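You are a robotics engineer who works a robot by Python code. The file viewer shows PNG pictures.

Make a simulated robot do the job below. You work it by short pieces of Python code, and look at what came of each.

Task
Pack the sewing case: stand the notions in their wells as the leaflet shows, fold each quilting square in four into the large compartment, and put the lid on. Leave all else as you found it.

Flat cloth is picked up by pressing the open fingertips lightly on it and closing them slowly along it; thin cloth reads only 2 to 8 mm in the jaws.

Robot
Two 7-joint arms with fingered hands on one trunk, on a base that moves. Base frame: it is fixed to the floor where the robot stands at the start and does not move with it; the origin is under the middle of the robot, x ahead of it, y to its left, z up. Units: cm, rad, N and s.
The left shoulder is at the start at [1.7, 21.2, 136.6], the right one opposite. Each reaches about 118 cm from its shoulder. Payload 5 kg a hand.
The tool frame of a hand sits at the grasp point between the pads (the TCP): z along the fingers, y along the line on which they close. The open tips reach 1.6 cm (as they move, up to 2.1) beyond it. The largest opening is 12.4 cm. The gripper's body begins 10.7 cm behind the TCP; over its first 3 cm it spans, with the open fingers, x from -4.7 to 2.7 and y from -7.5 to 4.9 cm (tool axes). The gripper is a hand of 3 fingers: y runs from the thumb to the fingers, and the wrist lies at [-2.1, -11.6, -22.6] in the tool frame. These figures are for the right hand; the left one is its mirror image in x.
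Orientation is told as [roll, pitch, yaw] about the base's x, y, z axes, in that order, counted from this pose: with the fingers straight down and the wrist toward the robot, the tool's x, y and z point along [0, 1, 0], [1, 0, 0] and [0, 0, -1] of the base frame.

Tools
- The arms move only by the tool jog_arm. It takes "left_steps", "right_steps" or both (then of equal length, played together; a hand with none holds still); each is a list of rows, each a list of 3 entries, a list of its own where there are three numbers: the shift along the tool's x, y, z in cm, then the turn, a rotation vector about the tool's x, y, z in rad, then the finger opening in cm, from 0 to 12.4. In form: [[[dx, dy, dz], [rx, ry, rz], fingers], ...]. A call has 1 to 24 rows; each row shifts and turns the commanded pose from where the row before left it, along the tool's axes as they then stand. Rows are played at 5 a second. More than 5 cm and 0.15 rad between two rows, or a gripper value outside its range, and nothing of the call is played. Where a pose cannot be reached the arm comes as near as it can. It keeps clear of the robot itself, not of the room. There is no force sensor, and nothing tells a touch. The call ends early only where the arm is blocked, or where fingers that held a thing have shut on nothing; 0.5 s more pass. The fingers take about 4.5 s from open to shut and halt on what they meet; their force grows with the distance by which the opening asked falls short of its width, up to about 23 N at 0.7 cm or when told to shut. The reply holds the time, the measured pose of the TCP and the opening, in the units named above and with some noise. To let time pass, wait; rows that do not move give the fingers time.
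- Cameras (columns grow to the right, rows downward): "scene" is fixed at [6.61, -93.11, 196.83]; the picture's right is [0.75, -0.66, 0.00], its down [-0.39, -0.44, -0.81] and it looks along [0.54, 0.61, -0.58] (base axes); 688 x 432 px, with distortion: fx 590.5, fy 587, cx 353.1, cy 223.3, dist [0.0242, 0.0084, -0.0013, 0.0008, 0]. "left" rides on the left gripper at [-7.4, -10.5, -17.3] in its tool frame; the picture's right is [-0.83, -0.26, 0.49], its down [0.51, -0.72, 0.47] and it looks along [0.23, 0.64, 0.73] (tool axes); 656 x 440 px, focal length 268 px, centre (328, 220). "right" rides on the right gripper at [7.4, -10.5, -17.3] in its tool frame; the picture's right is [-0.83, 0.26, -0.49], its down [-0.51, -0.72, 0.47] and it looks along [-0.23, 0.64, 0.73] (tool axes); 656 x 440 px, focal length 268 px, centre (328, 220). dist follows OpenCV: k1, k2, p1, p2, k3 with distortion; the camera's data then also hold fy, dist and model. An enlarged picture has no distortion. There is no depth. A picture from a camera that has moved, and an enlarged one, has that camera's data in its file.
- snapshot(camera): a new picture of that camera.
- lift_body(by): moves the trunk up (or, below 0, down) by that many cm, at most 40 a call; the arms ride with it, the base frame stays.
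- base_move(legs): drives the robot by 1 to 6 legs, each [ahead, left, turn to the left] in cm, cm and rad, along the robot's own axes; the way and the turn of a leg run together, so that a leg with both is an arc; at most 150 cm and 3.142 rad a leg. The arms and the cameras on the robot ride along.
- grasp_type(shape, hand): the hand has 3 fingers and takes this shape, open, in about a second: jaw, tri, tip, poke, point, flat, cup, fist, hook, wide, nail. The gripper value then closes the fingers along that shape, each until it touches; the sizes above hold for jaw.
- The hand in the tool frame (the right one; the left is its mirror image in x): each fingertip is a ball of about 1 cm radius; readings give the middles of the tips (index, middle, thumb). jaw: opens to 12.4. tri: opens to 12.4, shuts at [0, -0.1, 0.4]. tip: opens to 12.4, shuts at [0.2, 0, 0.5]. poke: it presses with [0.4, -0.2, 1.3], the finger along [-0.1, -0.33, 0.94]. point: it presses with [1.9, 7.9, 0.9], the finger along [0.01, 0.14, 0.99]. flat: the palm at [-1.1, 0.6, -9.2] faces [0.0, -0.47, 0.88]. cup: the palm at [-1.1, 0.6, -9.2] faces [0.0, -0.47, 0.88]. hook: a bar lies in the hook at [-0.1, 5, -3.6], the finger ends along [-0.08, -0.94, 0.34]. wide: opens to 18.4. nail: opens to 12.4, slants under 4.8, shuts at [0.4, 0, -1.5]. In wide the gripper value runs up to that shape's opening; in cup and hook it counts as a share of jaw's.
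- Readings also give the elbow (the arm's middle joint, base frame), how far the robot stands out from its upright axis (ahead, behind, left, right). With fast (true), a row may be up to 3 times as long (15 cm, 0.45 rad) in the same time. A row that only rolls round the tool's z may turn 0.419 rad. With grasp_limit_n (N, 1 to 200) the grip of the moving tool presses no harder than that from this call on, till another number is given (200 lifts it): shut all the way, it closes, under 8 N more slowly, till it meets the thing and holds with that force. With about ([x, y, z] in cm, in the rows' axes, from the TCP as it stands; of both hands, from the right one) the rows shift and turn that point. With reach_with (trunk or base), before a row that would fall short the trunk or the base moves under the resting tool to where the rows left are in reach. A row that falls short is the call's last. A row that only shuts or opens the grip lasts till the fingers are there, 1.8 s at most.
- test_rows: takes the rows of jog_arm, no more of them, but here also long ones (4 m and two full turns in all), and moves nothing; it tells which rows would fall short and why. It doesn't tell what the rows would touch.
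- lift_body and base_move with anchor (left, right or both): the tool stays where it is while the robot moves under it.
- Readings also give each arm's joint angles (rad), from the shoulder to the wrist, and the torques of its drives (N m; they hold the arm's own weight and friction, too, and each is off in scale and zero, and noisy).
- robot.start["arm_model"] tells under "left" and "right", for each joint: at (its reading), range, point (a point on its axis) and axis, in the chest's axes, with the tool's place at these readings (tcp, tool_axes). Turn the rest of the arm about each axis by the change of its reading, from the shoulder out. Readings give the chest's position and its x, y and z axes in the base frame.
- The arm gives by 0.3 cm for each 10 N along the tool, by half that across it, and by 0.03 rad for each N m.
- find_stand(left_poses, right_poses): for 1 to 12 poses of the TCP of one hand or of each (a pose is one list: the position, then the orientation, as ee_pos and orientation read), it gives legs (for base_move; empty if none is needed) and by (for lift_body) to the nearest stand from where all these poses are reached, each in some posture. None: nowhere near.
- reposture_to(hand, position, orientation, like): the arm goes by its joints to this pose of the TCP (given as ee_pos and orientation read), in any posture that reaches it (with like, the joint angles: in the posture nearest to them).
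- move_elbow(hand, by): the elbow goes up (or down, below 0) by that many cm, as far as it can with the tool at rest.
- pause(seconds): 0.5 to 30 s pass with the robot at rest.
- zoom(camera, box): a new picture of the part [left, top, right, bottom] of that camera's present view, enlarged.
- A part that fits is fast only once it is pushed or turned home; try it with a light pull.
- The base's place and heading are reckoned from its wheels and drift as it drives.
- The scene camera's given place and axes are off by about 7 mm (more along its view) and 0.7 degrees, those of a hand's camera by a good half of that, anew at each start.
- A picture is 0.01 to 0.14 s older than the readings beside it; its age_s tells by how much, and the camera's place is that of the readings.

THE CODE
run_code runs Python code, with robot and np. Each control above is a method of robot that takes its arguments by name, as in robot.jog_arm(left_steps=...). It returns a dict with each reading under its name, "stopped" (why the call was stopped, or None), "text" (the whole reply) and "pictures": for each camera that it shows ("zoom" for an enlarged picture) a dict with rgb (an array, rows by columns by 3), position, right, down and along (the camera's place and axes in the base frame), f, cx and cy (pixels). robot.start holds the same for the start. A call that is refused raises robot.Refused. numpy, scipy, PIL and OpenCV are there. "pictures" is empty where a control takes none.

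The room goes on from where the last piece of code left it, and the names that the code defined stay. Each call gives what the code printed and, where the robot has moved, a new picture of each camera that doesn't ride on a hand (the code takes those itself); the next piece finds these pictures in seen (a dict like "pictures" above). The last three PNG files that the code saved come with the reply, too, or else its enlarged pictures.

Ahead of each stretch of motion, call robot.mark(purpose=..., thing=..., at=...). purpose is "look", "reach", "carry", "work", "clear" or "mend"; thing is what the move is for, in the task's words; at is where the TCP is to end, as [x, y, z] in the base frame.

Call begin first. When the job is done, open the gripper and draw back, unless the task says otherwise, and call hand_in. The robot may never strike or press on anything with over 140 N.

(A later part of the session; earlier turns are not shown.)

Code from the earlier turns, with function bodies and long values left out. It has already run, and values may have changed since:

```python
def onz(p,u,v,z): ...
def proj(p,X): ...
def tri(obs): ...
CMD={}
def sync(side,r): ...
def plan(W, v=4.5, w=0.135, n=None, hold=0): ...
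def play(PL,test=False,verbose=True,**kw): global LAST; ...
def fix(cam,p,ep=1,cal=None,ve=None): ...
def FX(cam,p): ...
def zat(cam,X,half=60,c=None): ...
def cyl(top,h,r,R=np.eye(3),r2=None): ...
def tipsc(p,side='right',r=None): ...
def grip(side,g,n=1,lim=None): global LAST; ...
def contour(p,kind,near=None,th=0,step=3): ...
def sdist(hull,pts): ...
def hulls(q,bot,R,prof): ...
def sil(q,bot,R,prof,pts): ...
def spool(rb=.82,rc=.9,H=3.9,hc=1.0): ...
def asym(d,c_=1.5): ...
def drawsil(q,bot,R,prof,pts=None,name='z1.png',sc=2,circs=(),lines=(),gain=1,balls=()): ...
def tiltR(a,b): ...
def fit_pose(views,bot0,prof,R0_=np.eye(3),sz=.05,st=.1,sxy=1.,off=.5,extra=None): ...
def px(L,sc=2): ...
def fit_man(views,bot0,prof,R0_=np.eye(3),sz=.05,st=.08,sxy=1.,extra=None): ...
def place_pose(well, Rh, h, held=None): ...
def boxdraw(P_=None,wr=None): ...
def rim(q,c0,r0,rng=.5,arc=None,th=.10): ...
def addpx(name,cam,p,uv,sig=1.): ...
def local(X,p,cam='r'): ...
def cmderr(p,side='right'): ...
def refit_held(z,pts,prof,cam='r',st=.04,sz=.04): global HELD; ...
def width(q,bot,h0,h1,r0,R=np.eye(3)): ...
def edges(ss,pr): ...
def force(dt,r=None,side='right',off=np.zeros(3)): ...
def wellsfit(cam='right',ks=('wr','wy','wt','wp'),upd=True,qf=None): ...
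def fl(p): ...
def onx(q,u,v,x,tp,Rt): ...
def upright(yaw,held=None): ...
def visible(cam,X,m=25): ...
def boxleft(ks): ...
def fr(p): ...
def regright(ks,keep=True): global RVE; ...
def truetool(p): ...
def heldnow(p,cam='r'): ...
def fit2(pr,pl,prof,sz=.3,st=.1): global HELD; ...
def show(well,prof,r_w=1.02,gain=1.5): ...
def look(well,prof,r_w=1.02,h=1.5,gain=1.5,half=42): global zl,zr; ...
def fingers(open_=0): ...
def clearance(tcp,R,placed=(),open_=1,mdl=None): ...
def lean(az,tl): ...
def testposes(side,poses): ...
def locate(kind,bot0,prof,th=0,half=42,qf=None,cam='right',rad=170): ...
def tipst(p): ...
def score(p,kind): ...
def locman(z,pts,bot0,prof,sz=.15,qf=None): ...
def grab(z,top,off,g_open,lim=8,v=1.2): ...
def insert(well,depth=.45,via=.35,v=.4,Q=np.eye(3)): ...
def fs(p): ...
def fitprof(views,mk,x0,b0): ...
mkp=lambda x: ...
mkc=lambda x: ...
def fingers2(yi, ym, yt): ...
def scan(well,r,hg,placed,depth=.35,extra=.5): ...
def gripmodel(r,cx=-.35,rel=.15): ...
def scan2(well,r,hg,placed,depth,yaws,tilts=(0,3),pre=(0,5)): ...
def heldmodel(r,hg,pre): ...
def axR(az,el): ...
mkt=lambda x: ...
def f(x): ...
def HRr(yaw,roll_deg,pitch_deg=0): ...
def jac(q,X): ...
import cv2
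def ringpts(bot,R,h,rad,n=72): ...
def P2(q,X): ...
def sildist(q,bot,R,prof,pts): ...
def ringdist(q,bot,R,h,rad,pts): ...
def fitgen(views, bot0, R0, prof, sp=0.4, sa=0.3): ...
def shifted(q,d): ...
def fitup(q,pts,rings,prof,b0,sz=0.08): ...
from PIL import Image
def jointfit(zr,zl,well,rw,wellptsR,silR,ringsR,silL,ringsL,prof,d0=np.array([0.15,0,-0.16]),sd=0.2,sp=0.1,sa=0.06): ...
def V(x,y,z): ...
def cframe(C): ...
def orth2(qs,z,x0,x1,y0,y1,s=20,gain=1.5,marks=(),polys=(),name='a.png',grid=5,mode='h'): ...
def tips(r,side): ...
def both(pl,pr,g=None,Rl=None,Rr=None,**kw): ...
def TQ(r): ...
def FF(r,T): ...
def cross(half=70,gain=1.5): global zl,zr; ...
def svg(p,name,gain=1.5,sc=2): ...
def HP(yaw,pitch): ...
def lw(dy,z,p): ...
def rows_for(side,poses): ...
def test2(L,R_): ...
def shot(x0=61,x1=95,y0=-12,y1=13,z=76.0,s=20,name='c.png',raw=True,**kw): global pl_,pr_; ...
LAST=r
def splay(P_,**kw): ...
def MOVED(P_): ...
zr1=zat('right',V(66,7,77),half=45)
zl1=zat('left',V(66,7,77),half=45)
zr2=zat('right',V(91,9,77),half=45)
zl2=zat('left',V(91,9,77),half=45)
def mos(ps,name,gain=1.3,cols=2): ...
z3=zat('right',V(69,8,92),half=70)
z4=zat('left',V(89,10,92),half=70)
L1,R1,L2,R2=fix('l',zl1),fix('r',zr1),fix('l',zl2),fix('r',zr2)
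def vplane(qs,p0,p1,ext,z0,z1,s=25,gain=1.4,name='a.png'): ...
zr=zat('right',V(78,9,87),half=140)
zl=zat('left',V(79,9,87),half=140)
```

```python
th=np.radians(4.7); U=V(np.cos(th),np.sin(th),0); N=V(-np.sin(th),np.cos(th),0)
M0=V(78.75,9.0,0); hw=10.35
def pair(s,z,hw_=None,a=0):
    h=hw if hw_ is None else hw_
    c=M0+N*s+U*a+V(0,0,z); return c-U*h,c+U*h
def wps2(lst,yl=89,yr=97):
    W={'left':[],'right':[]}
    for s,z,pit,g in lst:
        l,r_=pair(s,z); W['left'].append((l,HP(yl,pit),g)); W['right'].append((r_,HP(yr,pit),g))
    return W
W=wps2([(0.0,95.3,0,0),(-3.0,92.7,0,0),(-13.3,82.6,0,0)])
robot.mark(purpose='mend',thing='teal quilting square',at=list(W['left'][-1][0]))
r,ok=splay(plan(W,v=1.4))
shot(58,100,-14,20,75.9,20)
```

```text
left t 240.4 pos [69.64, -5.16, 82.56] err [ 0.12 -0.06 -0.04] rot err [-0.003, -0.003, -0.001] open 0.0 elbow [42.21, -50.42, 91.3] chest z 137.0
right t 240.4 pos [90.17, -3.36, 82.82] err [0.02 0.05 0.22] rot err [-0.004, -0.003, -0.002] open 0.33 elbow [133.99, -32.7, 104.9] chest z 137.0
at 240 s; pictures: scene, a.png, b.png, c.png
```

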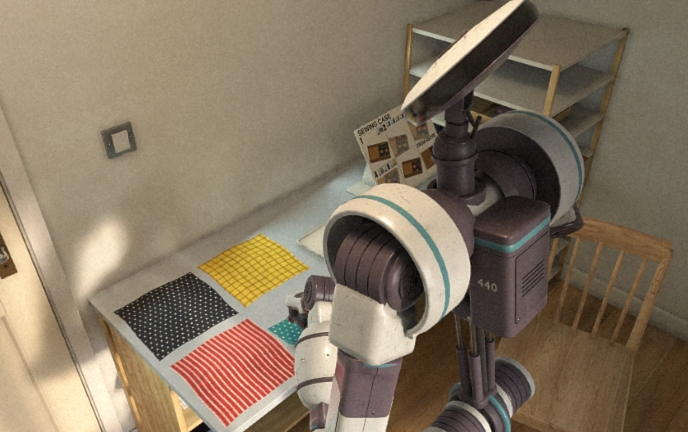

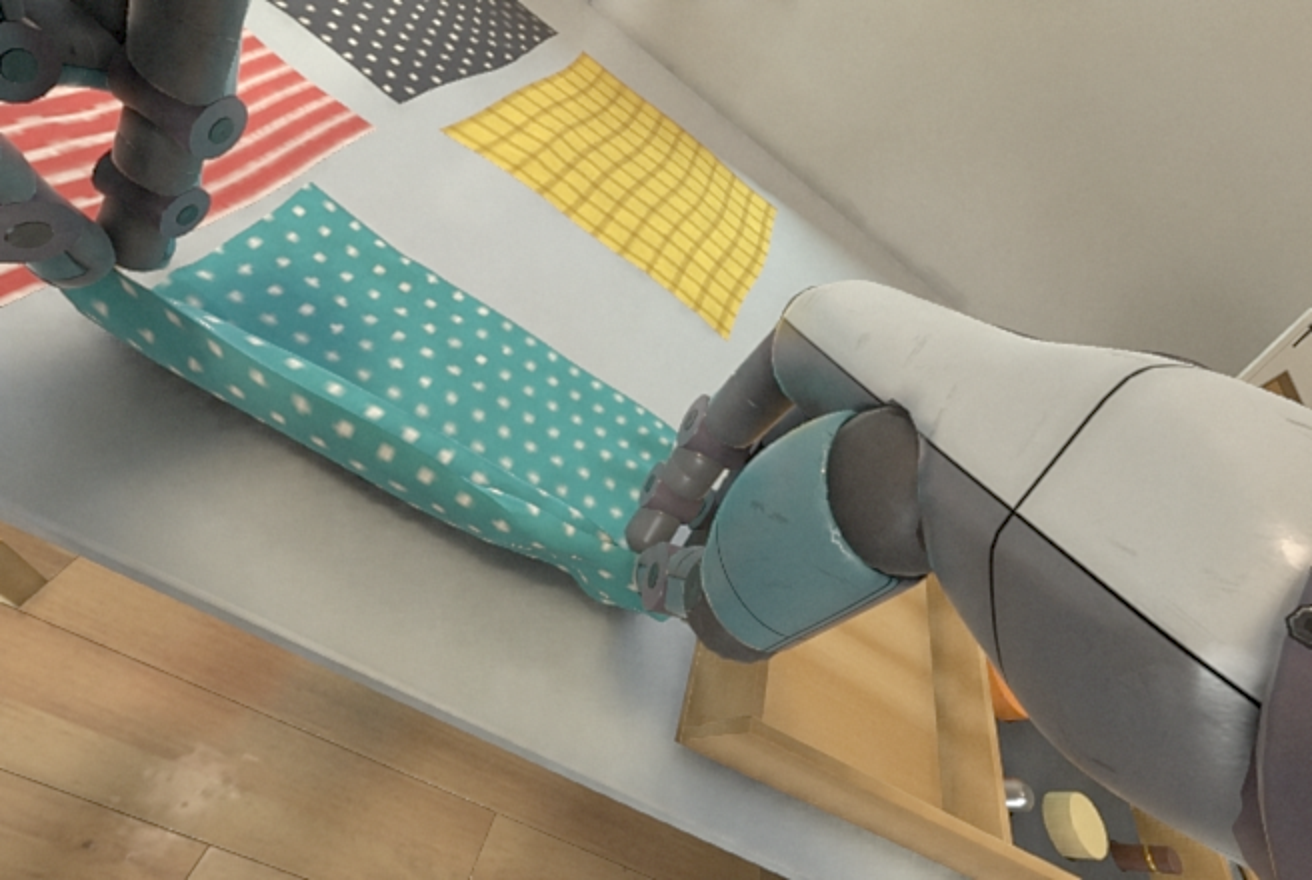

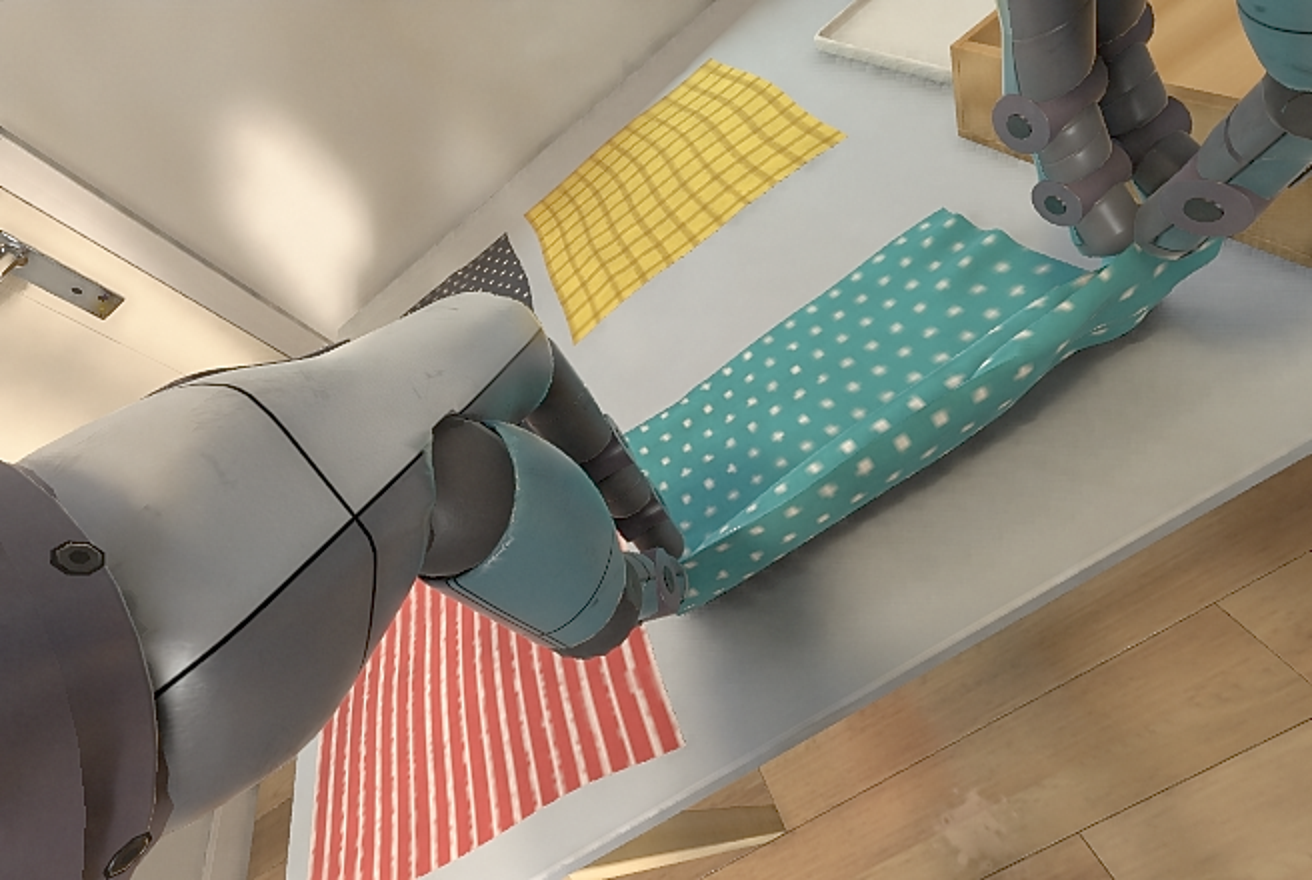

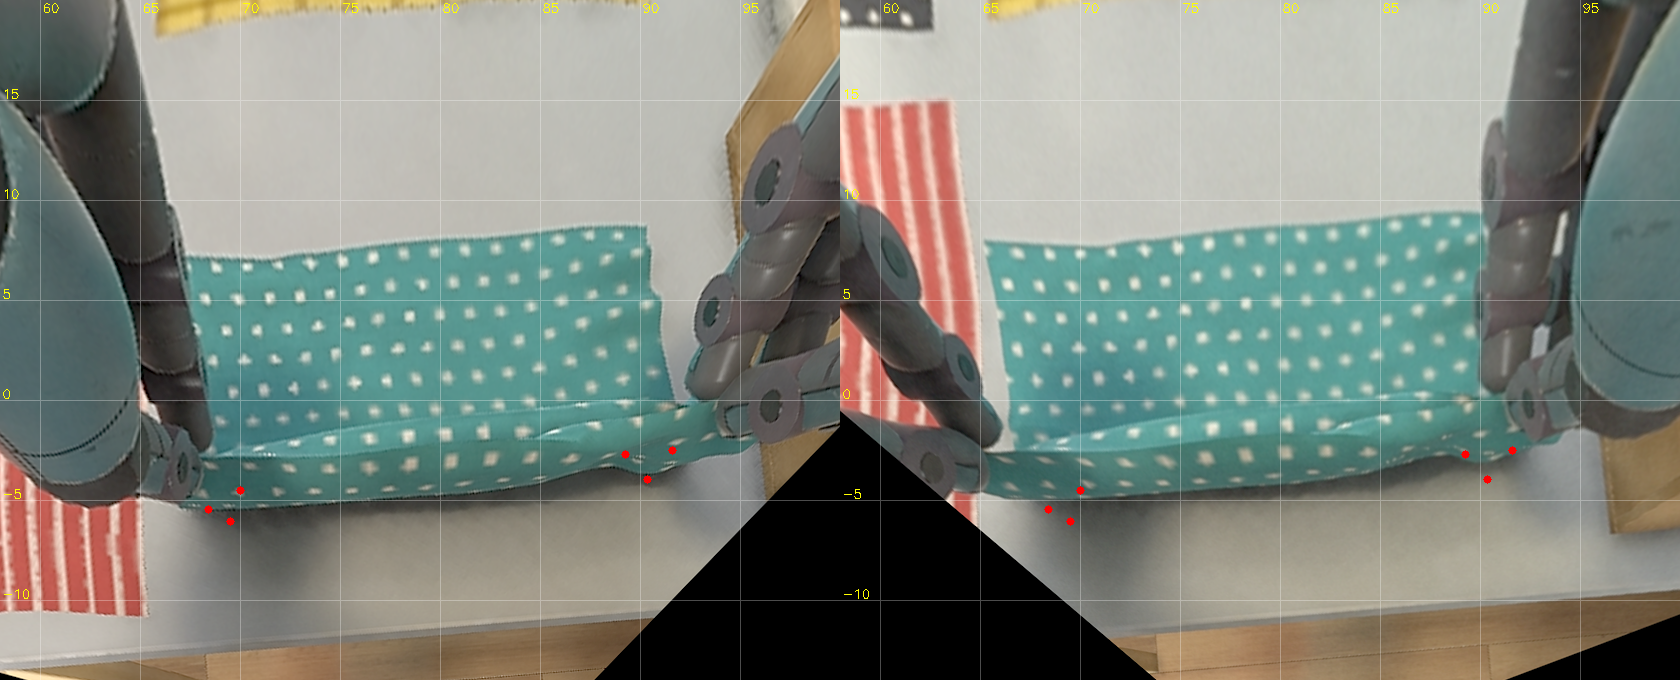

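```python
W=wps2([(-9.5,82.0,20,0),(-6.0,80.2,32,0)])
P_=plan(W,v=1.6)
play(P_,test=True)
```

```text
every row is in reach
left fingertips at the last pose, as now bent (base frame): [[69.4, 2.9, 80.0], [67.7, -1.8, 85.9], [68.9, 1.5, 79.5]]
right fingertips at the last pose, as now bent (base frame): [[88.6, 4.7, 80.4], [91.0, 4.8, 80.4], [89.7, 3.5, 79.9]]
at 240 s; pictures: scene
```

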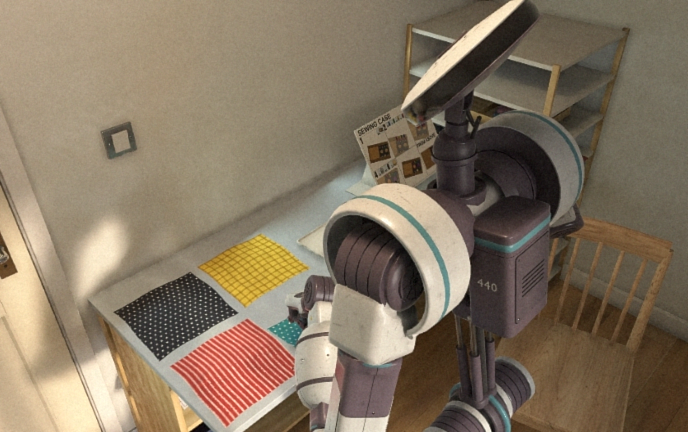

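```python
robot.mark(purpose='mend',thing='teal quilting square',at=list(W['left'][-1][0]))
r,ok=splay(P_)
shot(58,100,-14,20,76.2,20)
```

```text
left t 242.4 pos [69.03, 2.08, 80.2] err [ 0.1  -0.09  0.  ] rot err [-0.004, -0.003, 0.002] open 0.05 elbow [43.69, -57.49, 92.31] chest z 136.97
right t 242.4 pos [89.63, 3.89, 80.31] err [0.07 0.02 0.11] rot err [-0.005, -0.007, -0.004] open 0.35 elbow [131.99, -38.89, 102.0] chest z 136.97
at 242 s; pictures: scene, a.png, b.png, c.png
```

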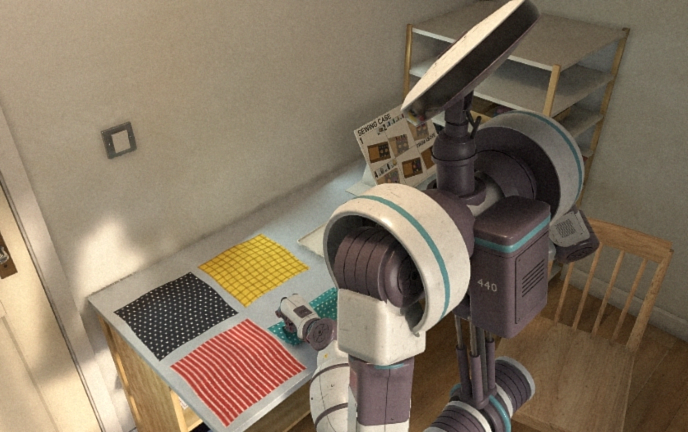

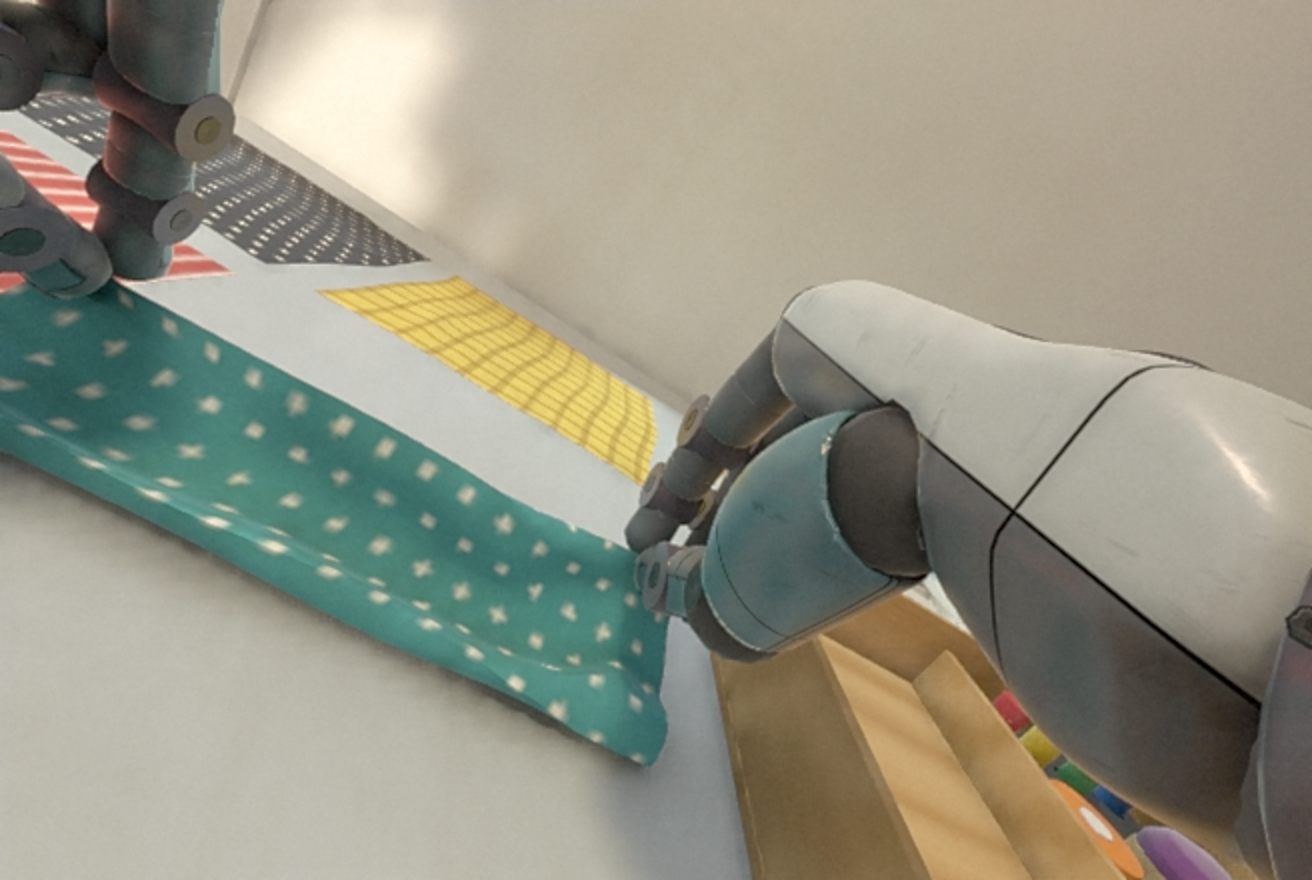

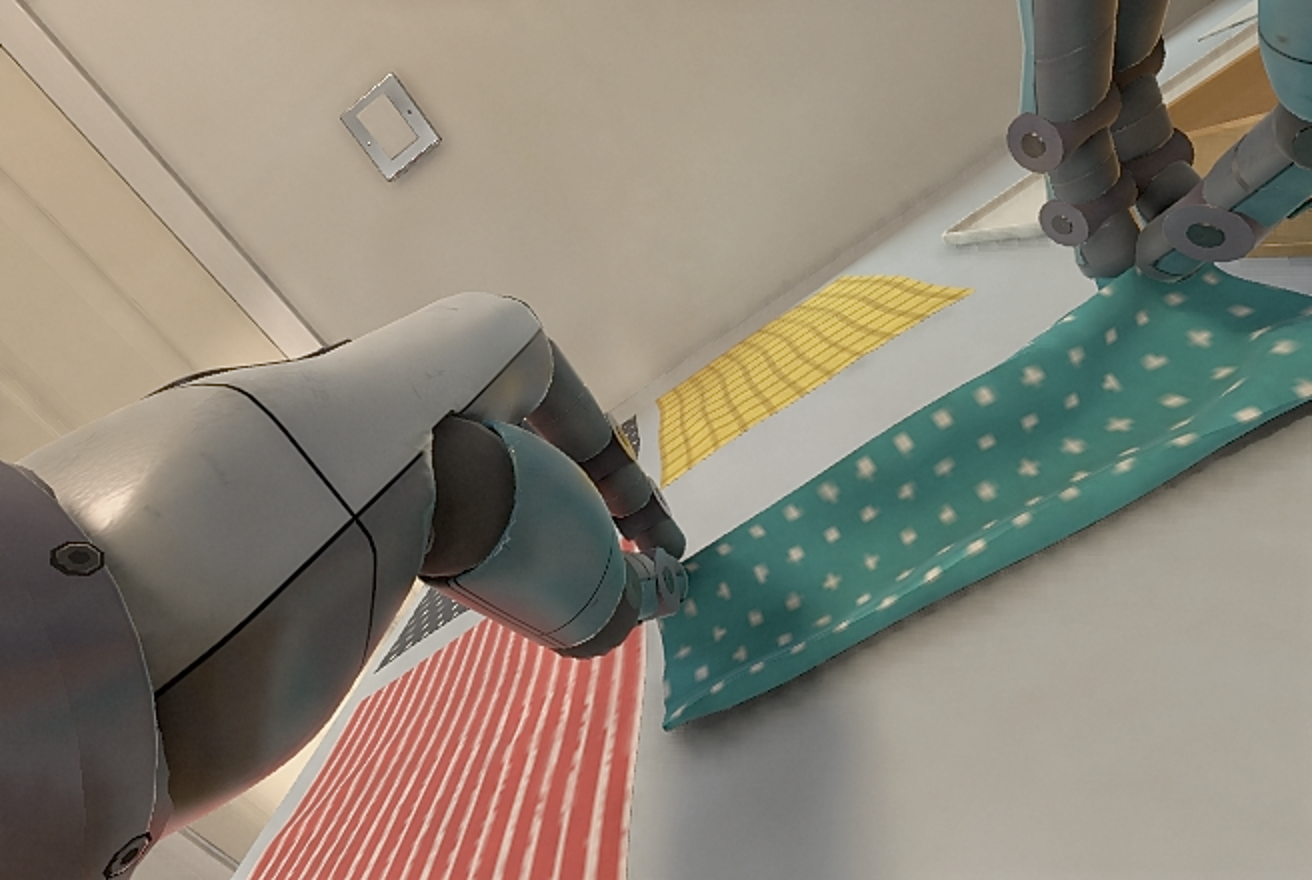

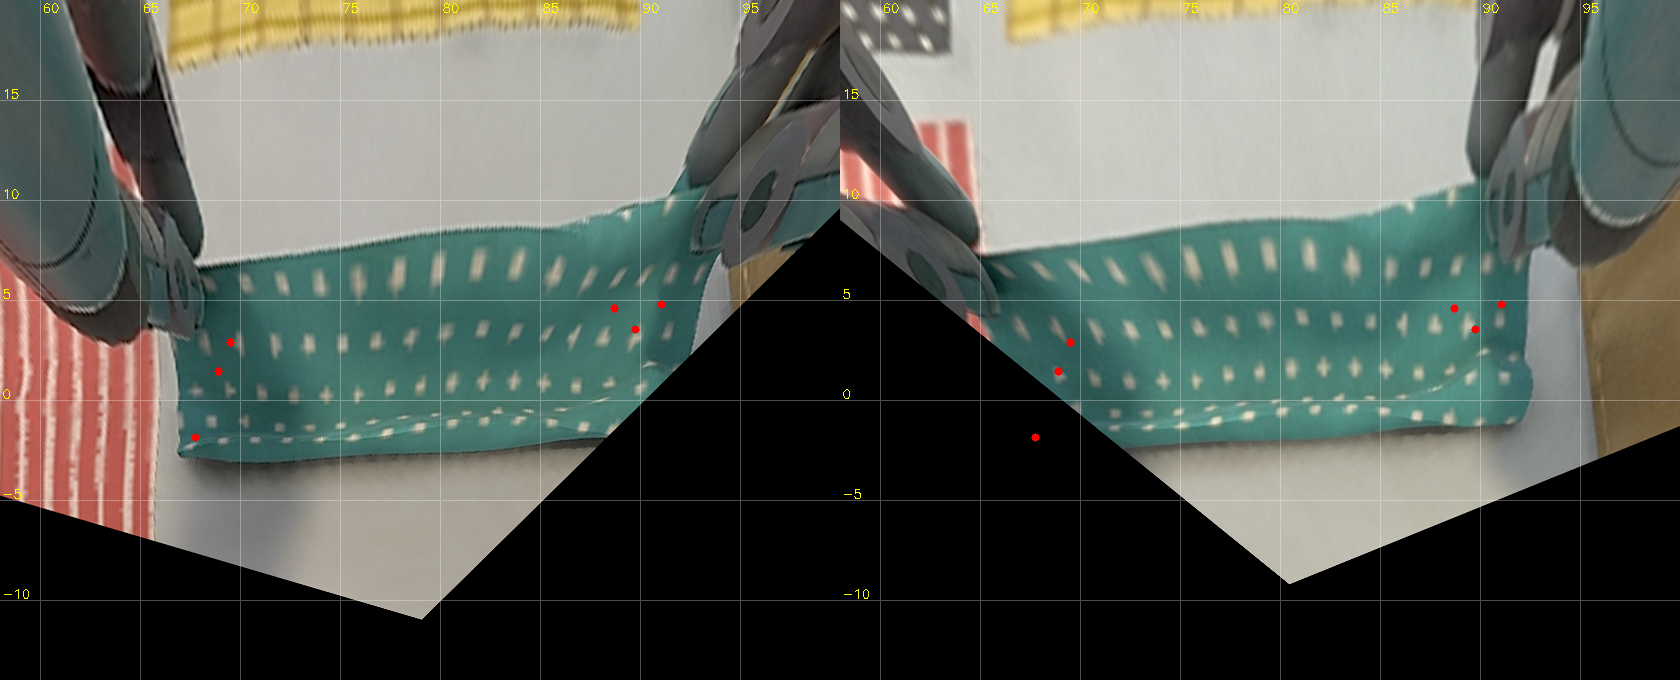

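```python
zs=zat('scene',V(74,4,77),half=36); svg(zs,'c.png',1.4)
z3=zat('right',V(68,3,78),half=45); z4=zat('left',V(90,5,78),half=45)
mos([z3,z4],'b.png',1.6)
```

```text
at 242 s; pictures: c.png, b.png
```

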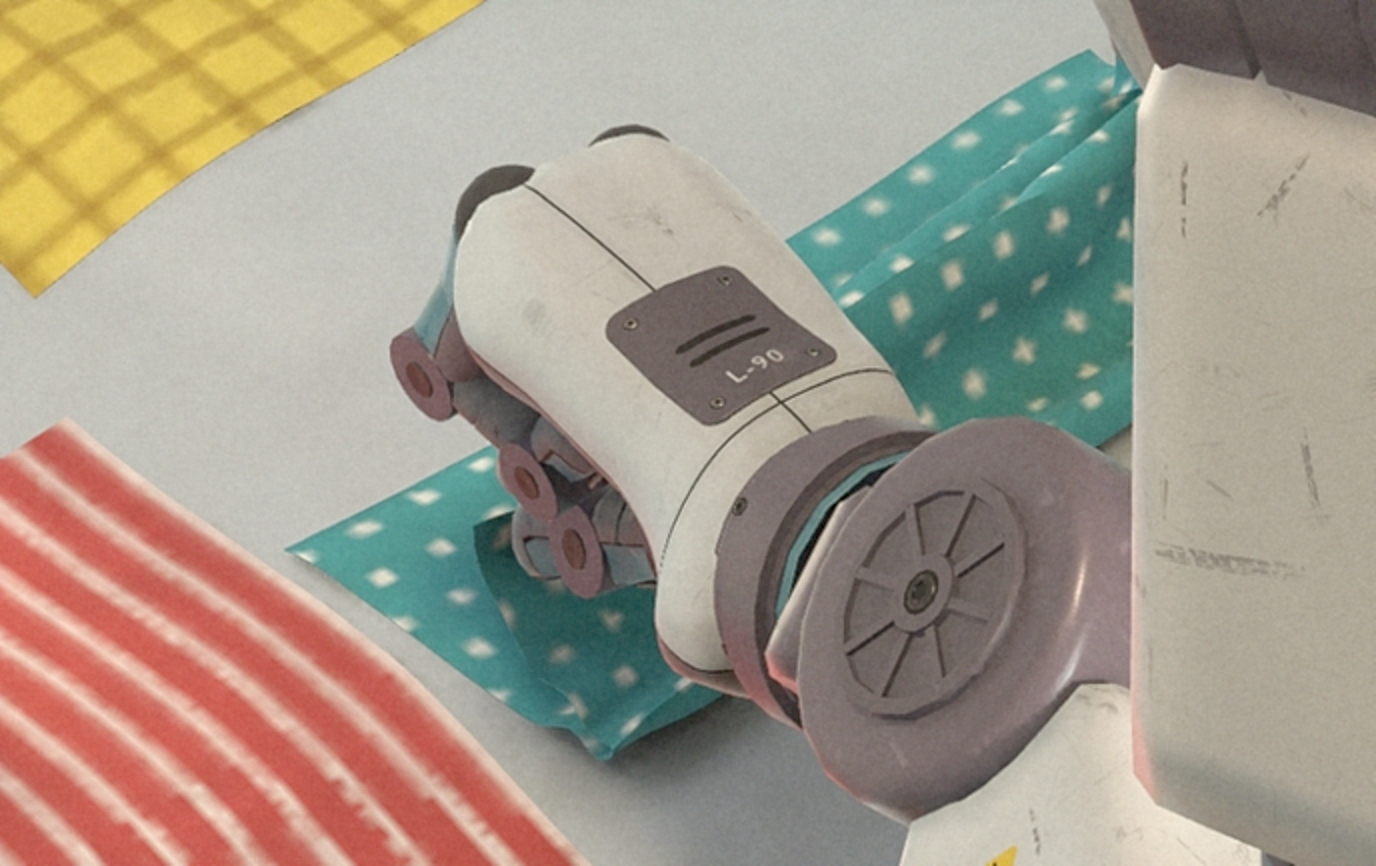

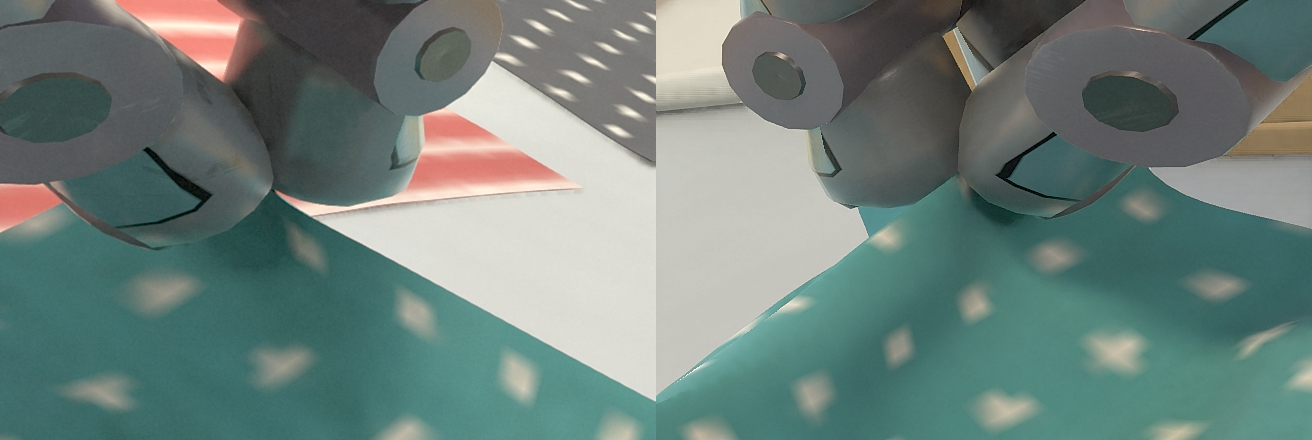

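```python
def wz(s,zl,zr,pit,g,yl=89,yr=97,hw_=None,a=0):
    l,r_=pair(s,0,hw_,a); return (l+V(0,0,zl),HP(yl,pit),g),(r_+V(0,0,zr),HP(yr,pit),g)
def WW(lst): return {'left':[x[0] for x in lst],'right':[x[1] for x in lst]}
W=WW([wz(-6.8,78.6,78.5,14,0),wz(-7.6,77.7,77.6,2,0),wz(-7.6,77.3,77.18,0,0)])
robot.mark(purpose='mend',thing='teal quilting square',at=list(W['left'][-1][0]))
r,ok=splay(plan(W,v=[0.9,0.7,0.3]))
shot(58,100,-14,20,76.2,20)
```

```text
left t 244.3 pos [69.15, 0.57, 77.42] err [ 0.09 -0.01  0.12] rot err [-0.002, 0.003, -0.003] open 0.05 elbow [41.9, -46.4, 91.0] chest z 137.01
right t 244.3 pos [89.72, 2.29, 77.38] err [0.03 0.02 0.2 ] rot err [-0.003, 0.001, 0.002] open 0.35 elbow [131.89, -30.38, 103.39] chest z 137.01
at 244 s; pictures: scene, a.png, b.png, c.png
```

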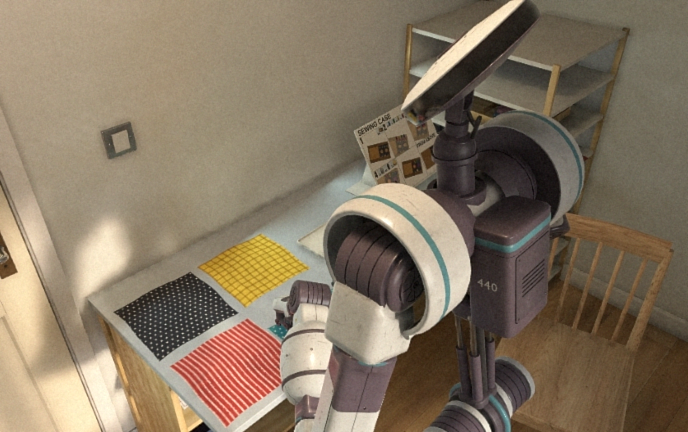

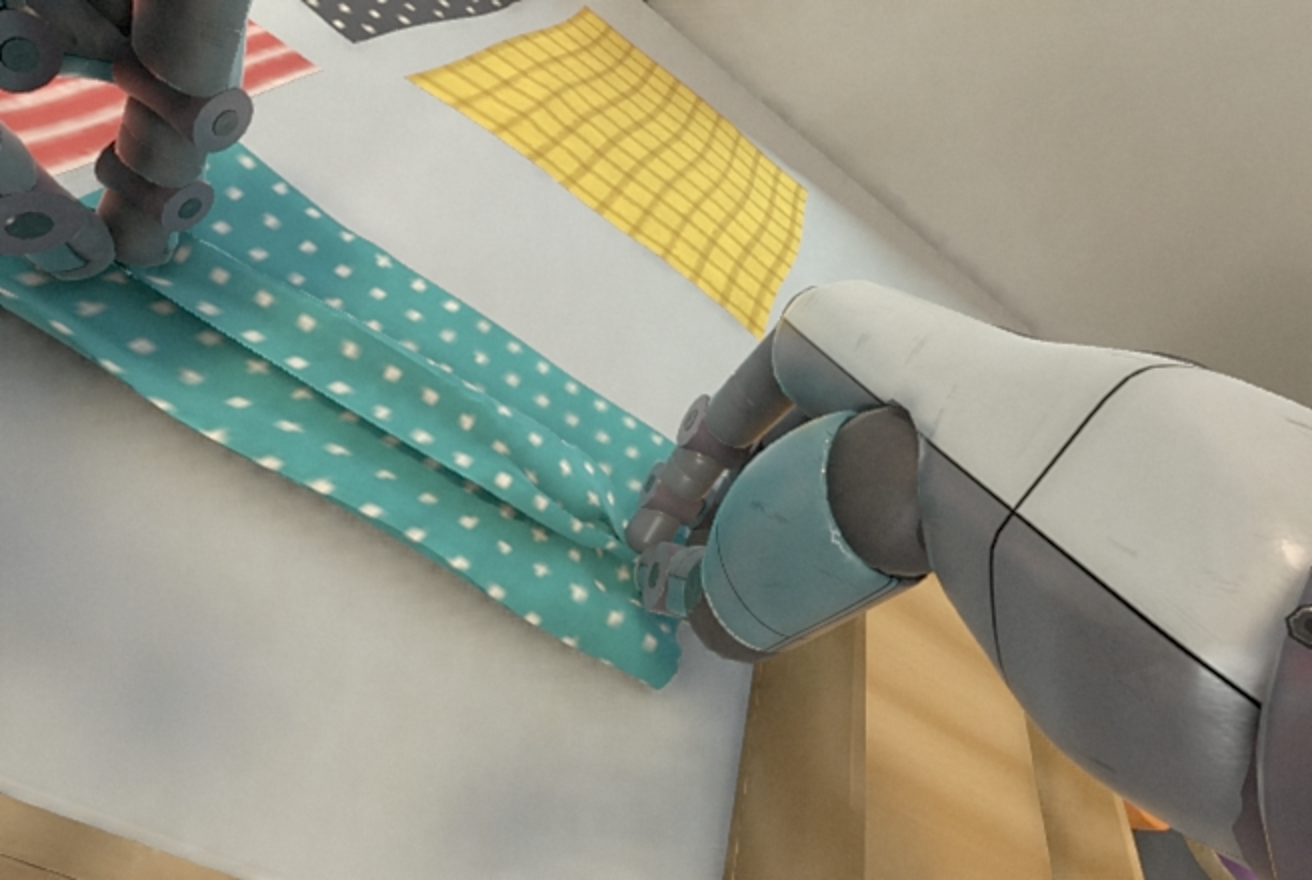

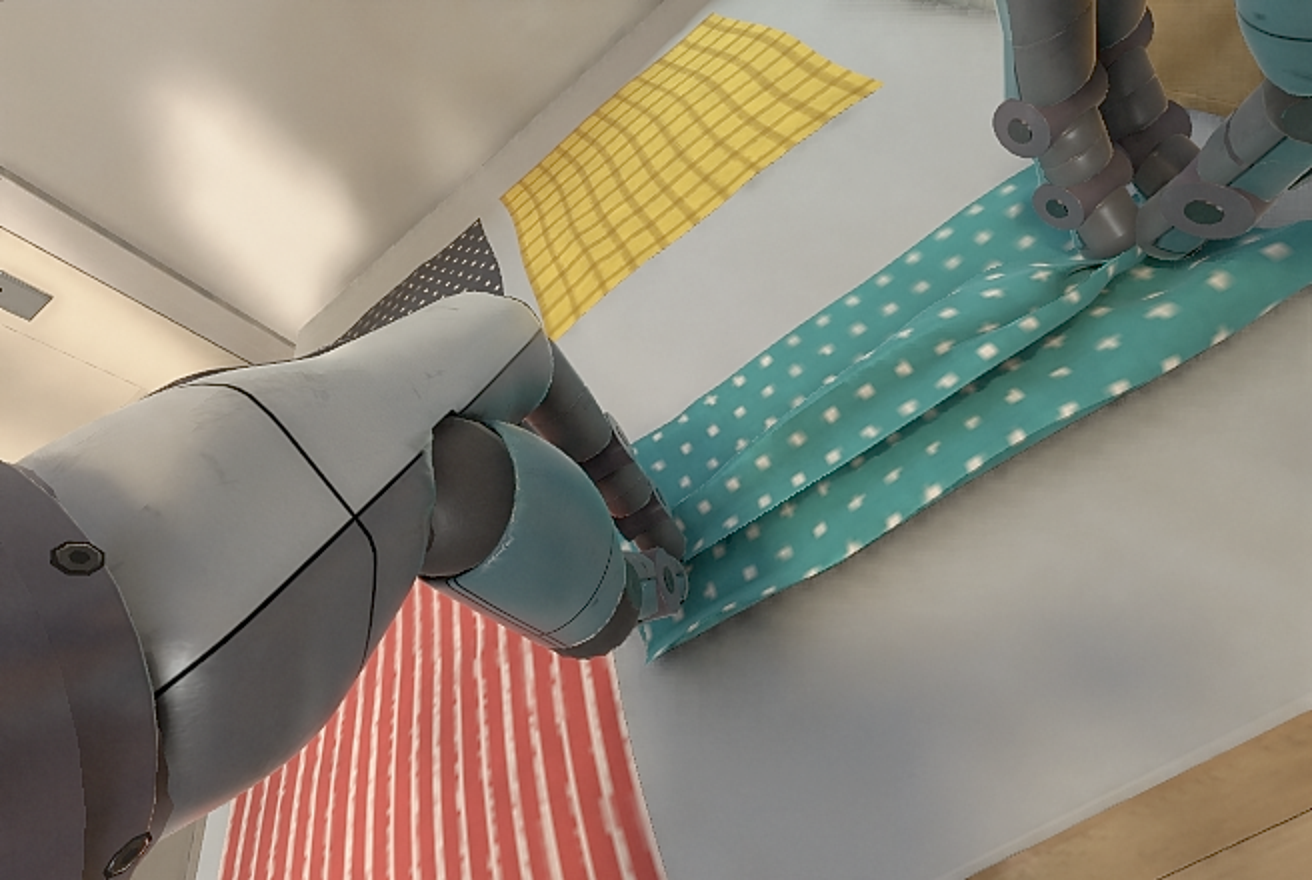

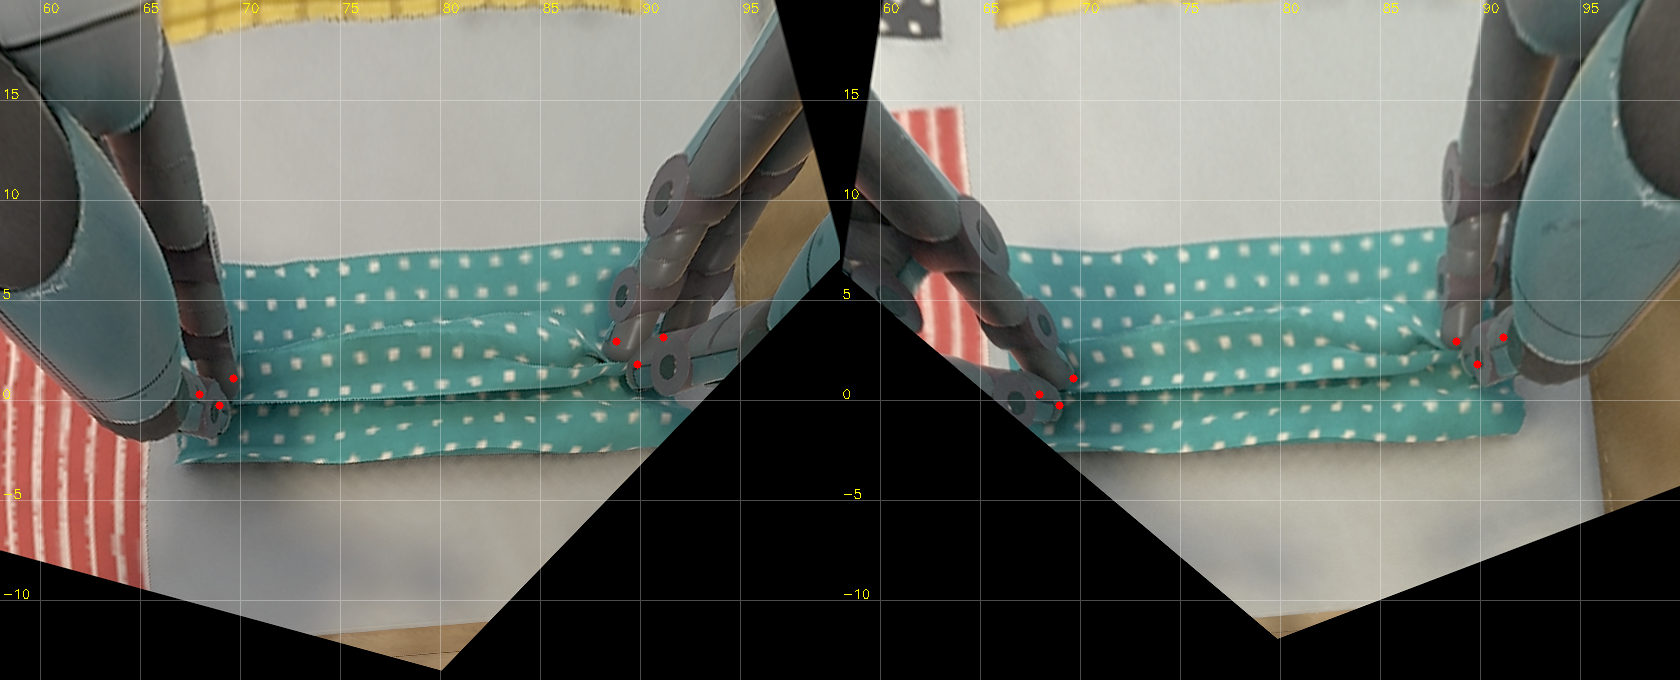

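```python
W=WW([wz(-8.5,82,82,0,0),wz(-15.0,94.0,94.0,0,0),wz(-15.5,96.0,96.0,0,0)])
robot.mark(purpose='mend',thing='teal quilting square',at=list(W['left'][-1][0]))
r,ok=splay(plan(W,v=[1.6,2.2,1.2]))
if ok:
    W=WW([wz(-15.0,95.0,95.0,0,0),wz(-12.0,92.5,92.5,0,0),wz(0.6,80.0,80.0,0,0),wz(3.0,78.4,78.3,0,0)])
    robot.mark(purpose='mend',thing='teal quilting square',at=list(W['left'][-1][0]))
    r,ok=splay(plan(W,v=[1.0,1.4,1.7,1.2]))
shot(58,100,-14,20,76.0,20)
```

```text
STOP: None {'left': ([69.72, -6.09, 92.54], 0.05), 'right': ([90.13, -3.23, 90.85], 0.35)}
at 247 s; pictures: scene, a.png, b.png, c.png
```

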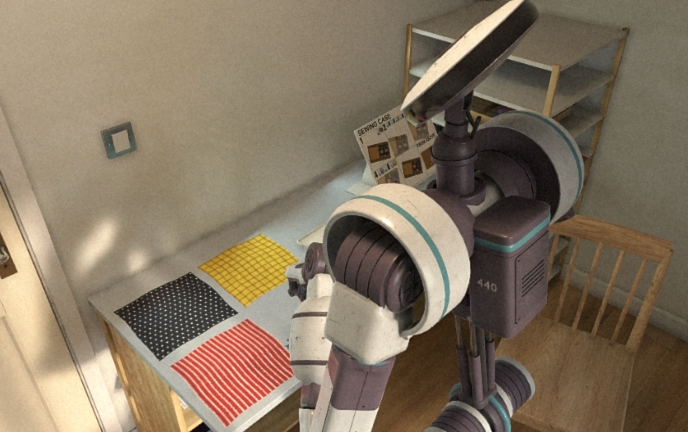

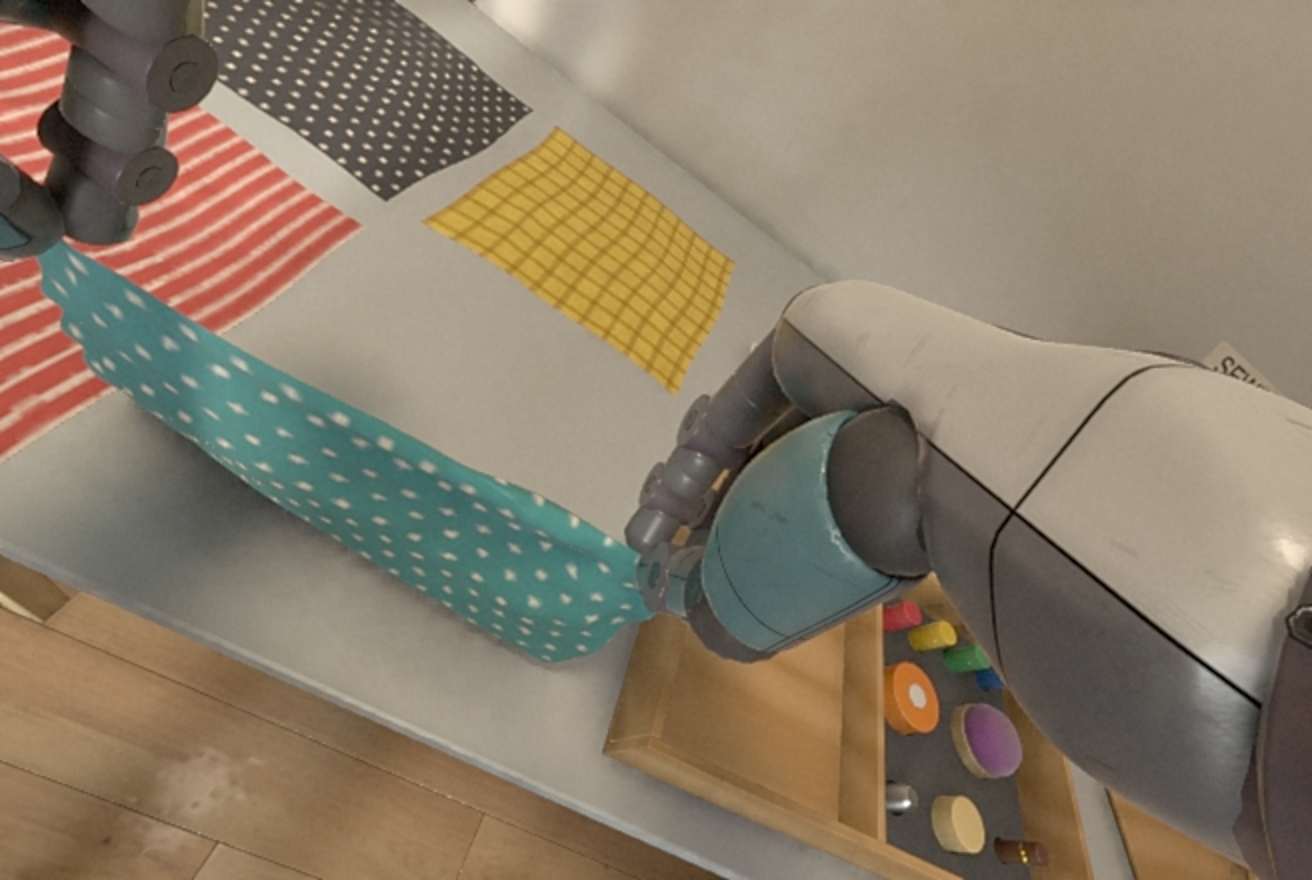

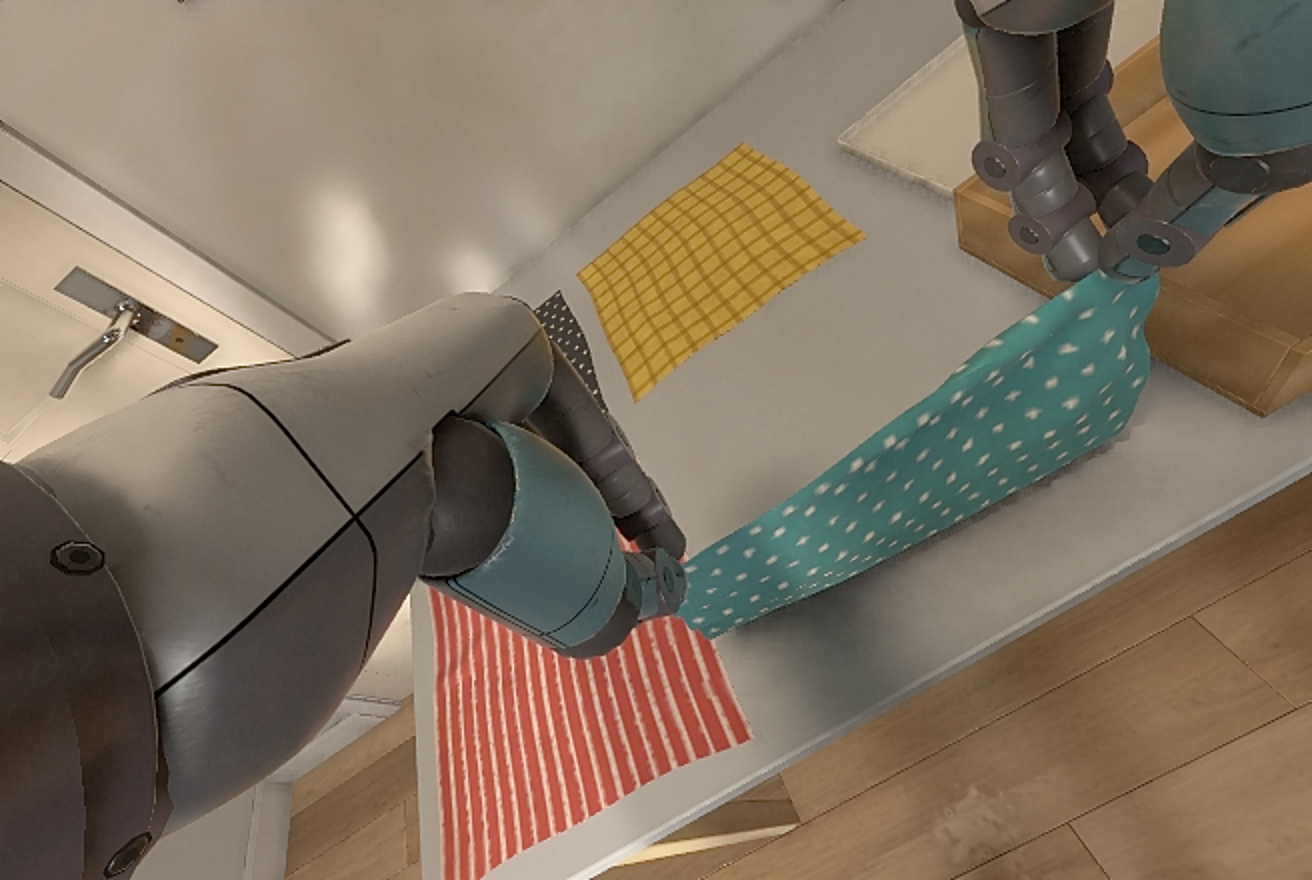

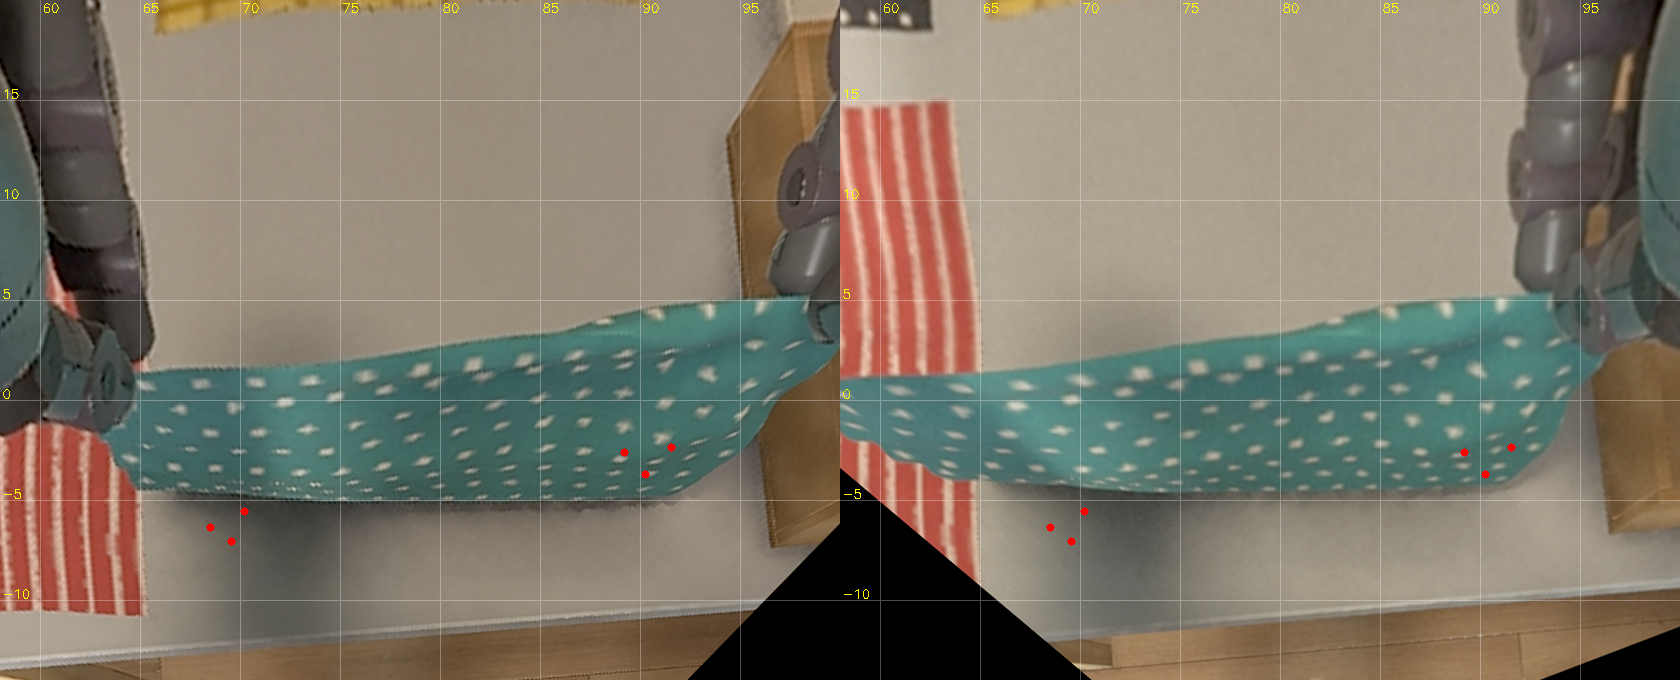

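```python
for s_ in ('left','right'):
    sync(s_,LAST); CMD[s_][2]=0
W=WW([wz(-14.8,96.0,96.0,-14,0),wz(-14.3,95.0,95.0,-14,0),wz(-11.6,92.5,92.5,-8,0),wz(0.8,80.2,80.2,0,0),wz(3.0,78.4,78.3,0,0)])
P_=plan(W,v=[1.5,0.7,1.4,1.7,1.2]); print(len(P_['left'][0]))
play(P_,test=True)
```

```text
22
right hand would fall short: row 1, 2, 3 (row 1: joint 4 at its end (1 is at the shoulder); short by 0.6 cm and 0.017 rad; another posture of the arm reaches the last pose; with reach_with the robot looks for a place from which the rows are in reach)
left fingertips at the last pose, as now bent (base frame): [[68.5, 11.6, 77.8], [66.7, 10.9, 85.4], [67.9, 10.2, 78.1]]
right fingertips at the last pose, as now bent (base frame): [[87.9, 13.6, 77.9], [90.3, 13.7, 78.0], [89.1, 12.4, 78.2]]
at 248 s; pictures: scene
```

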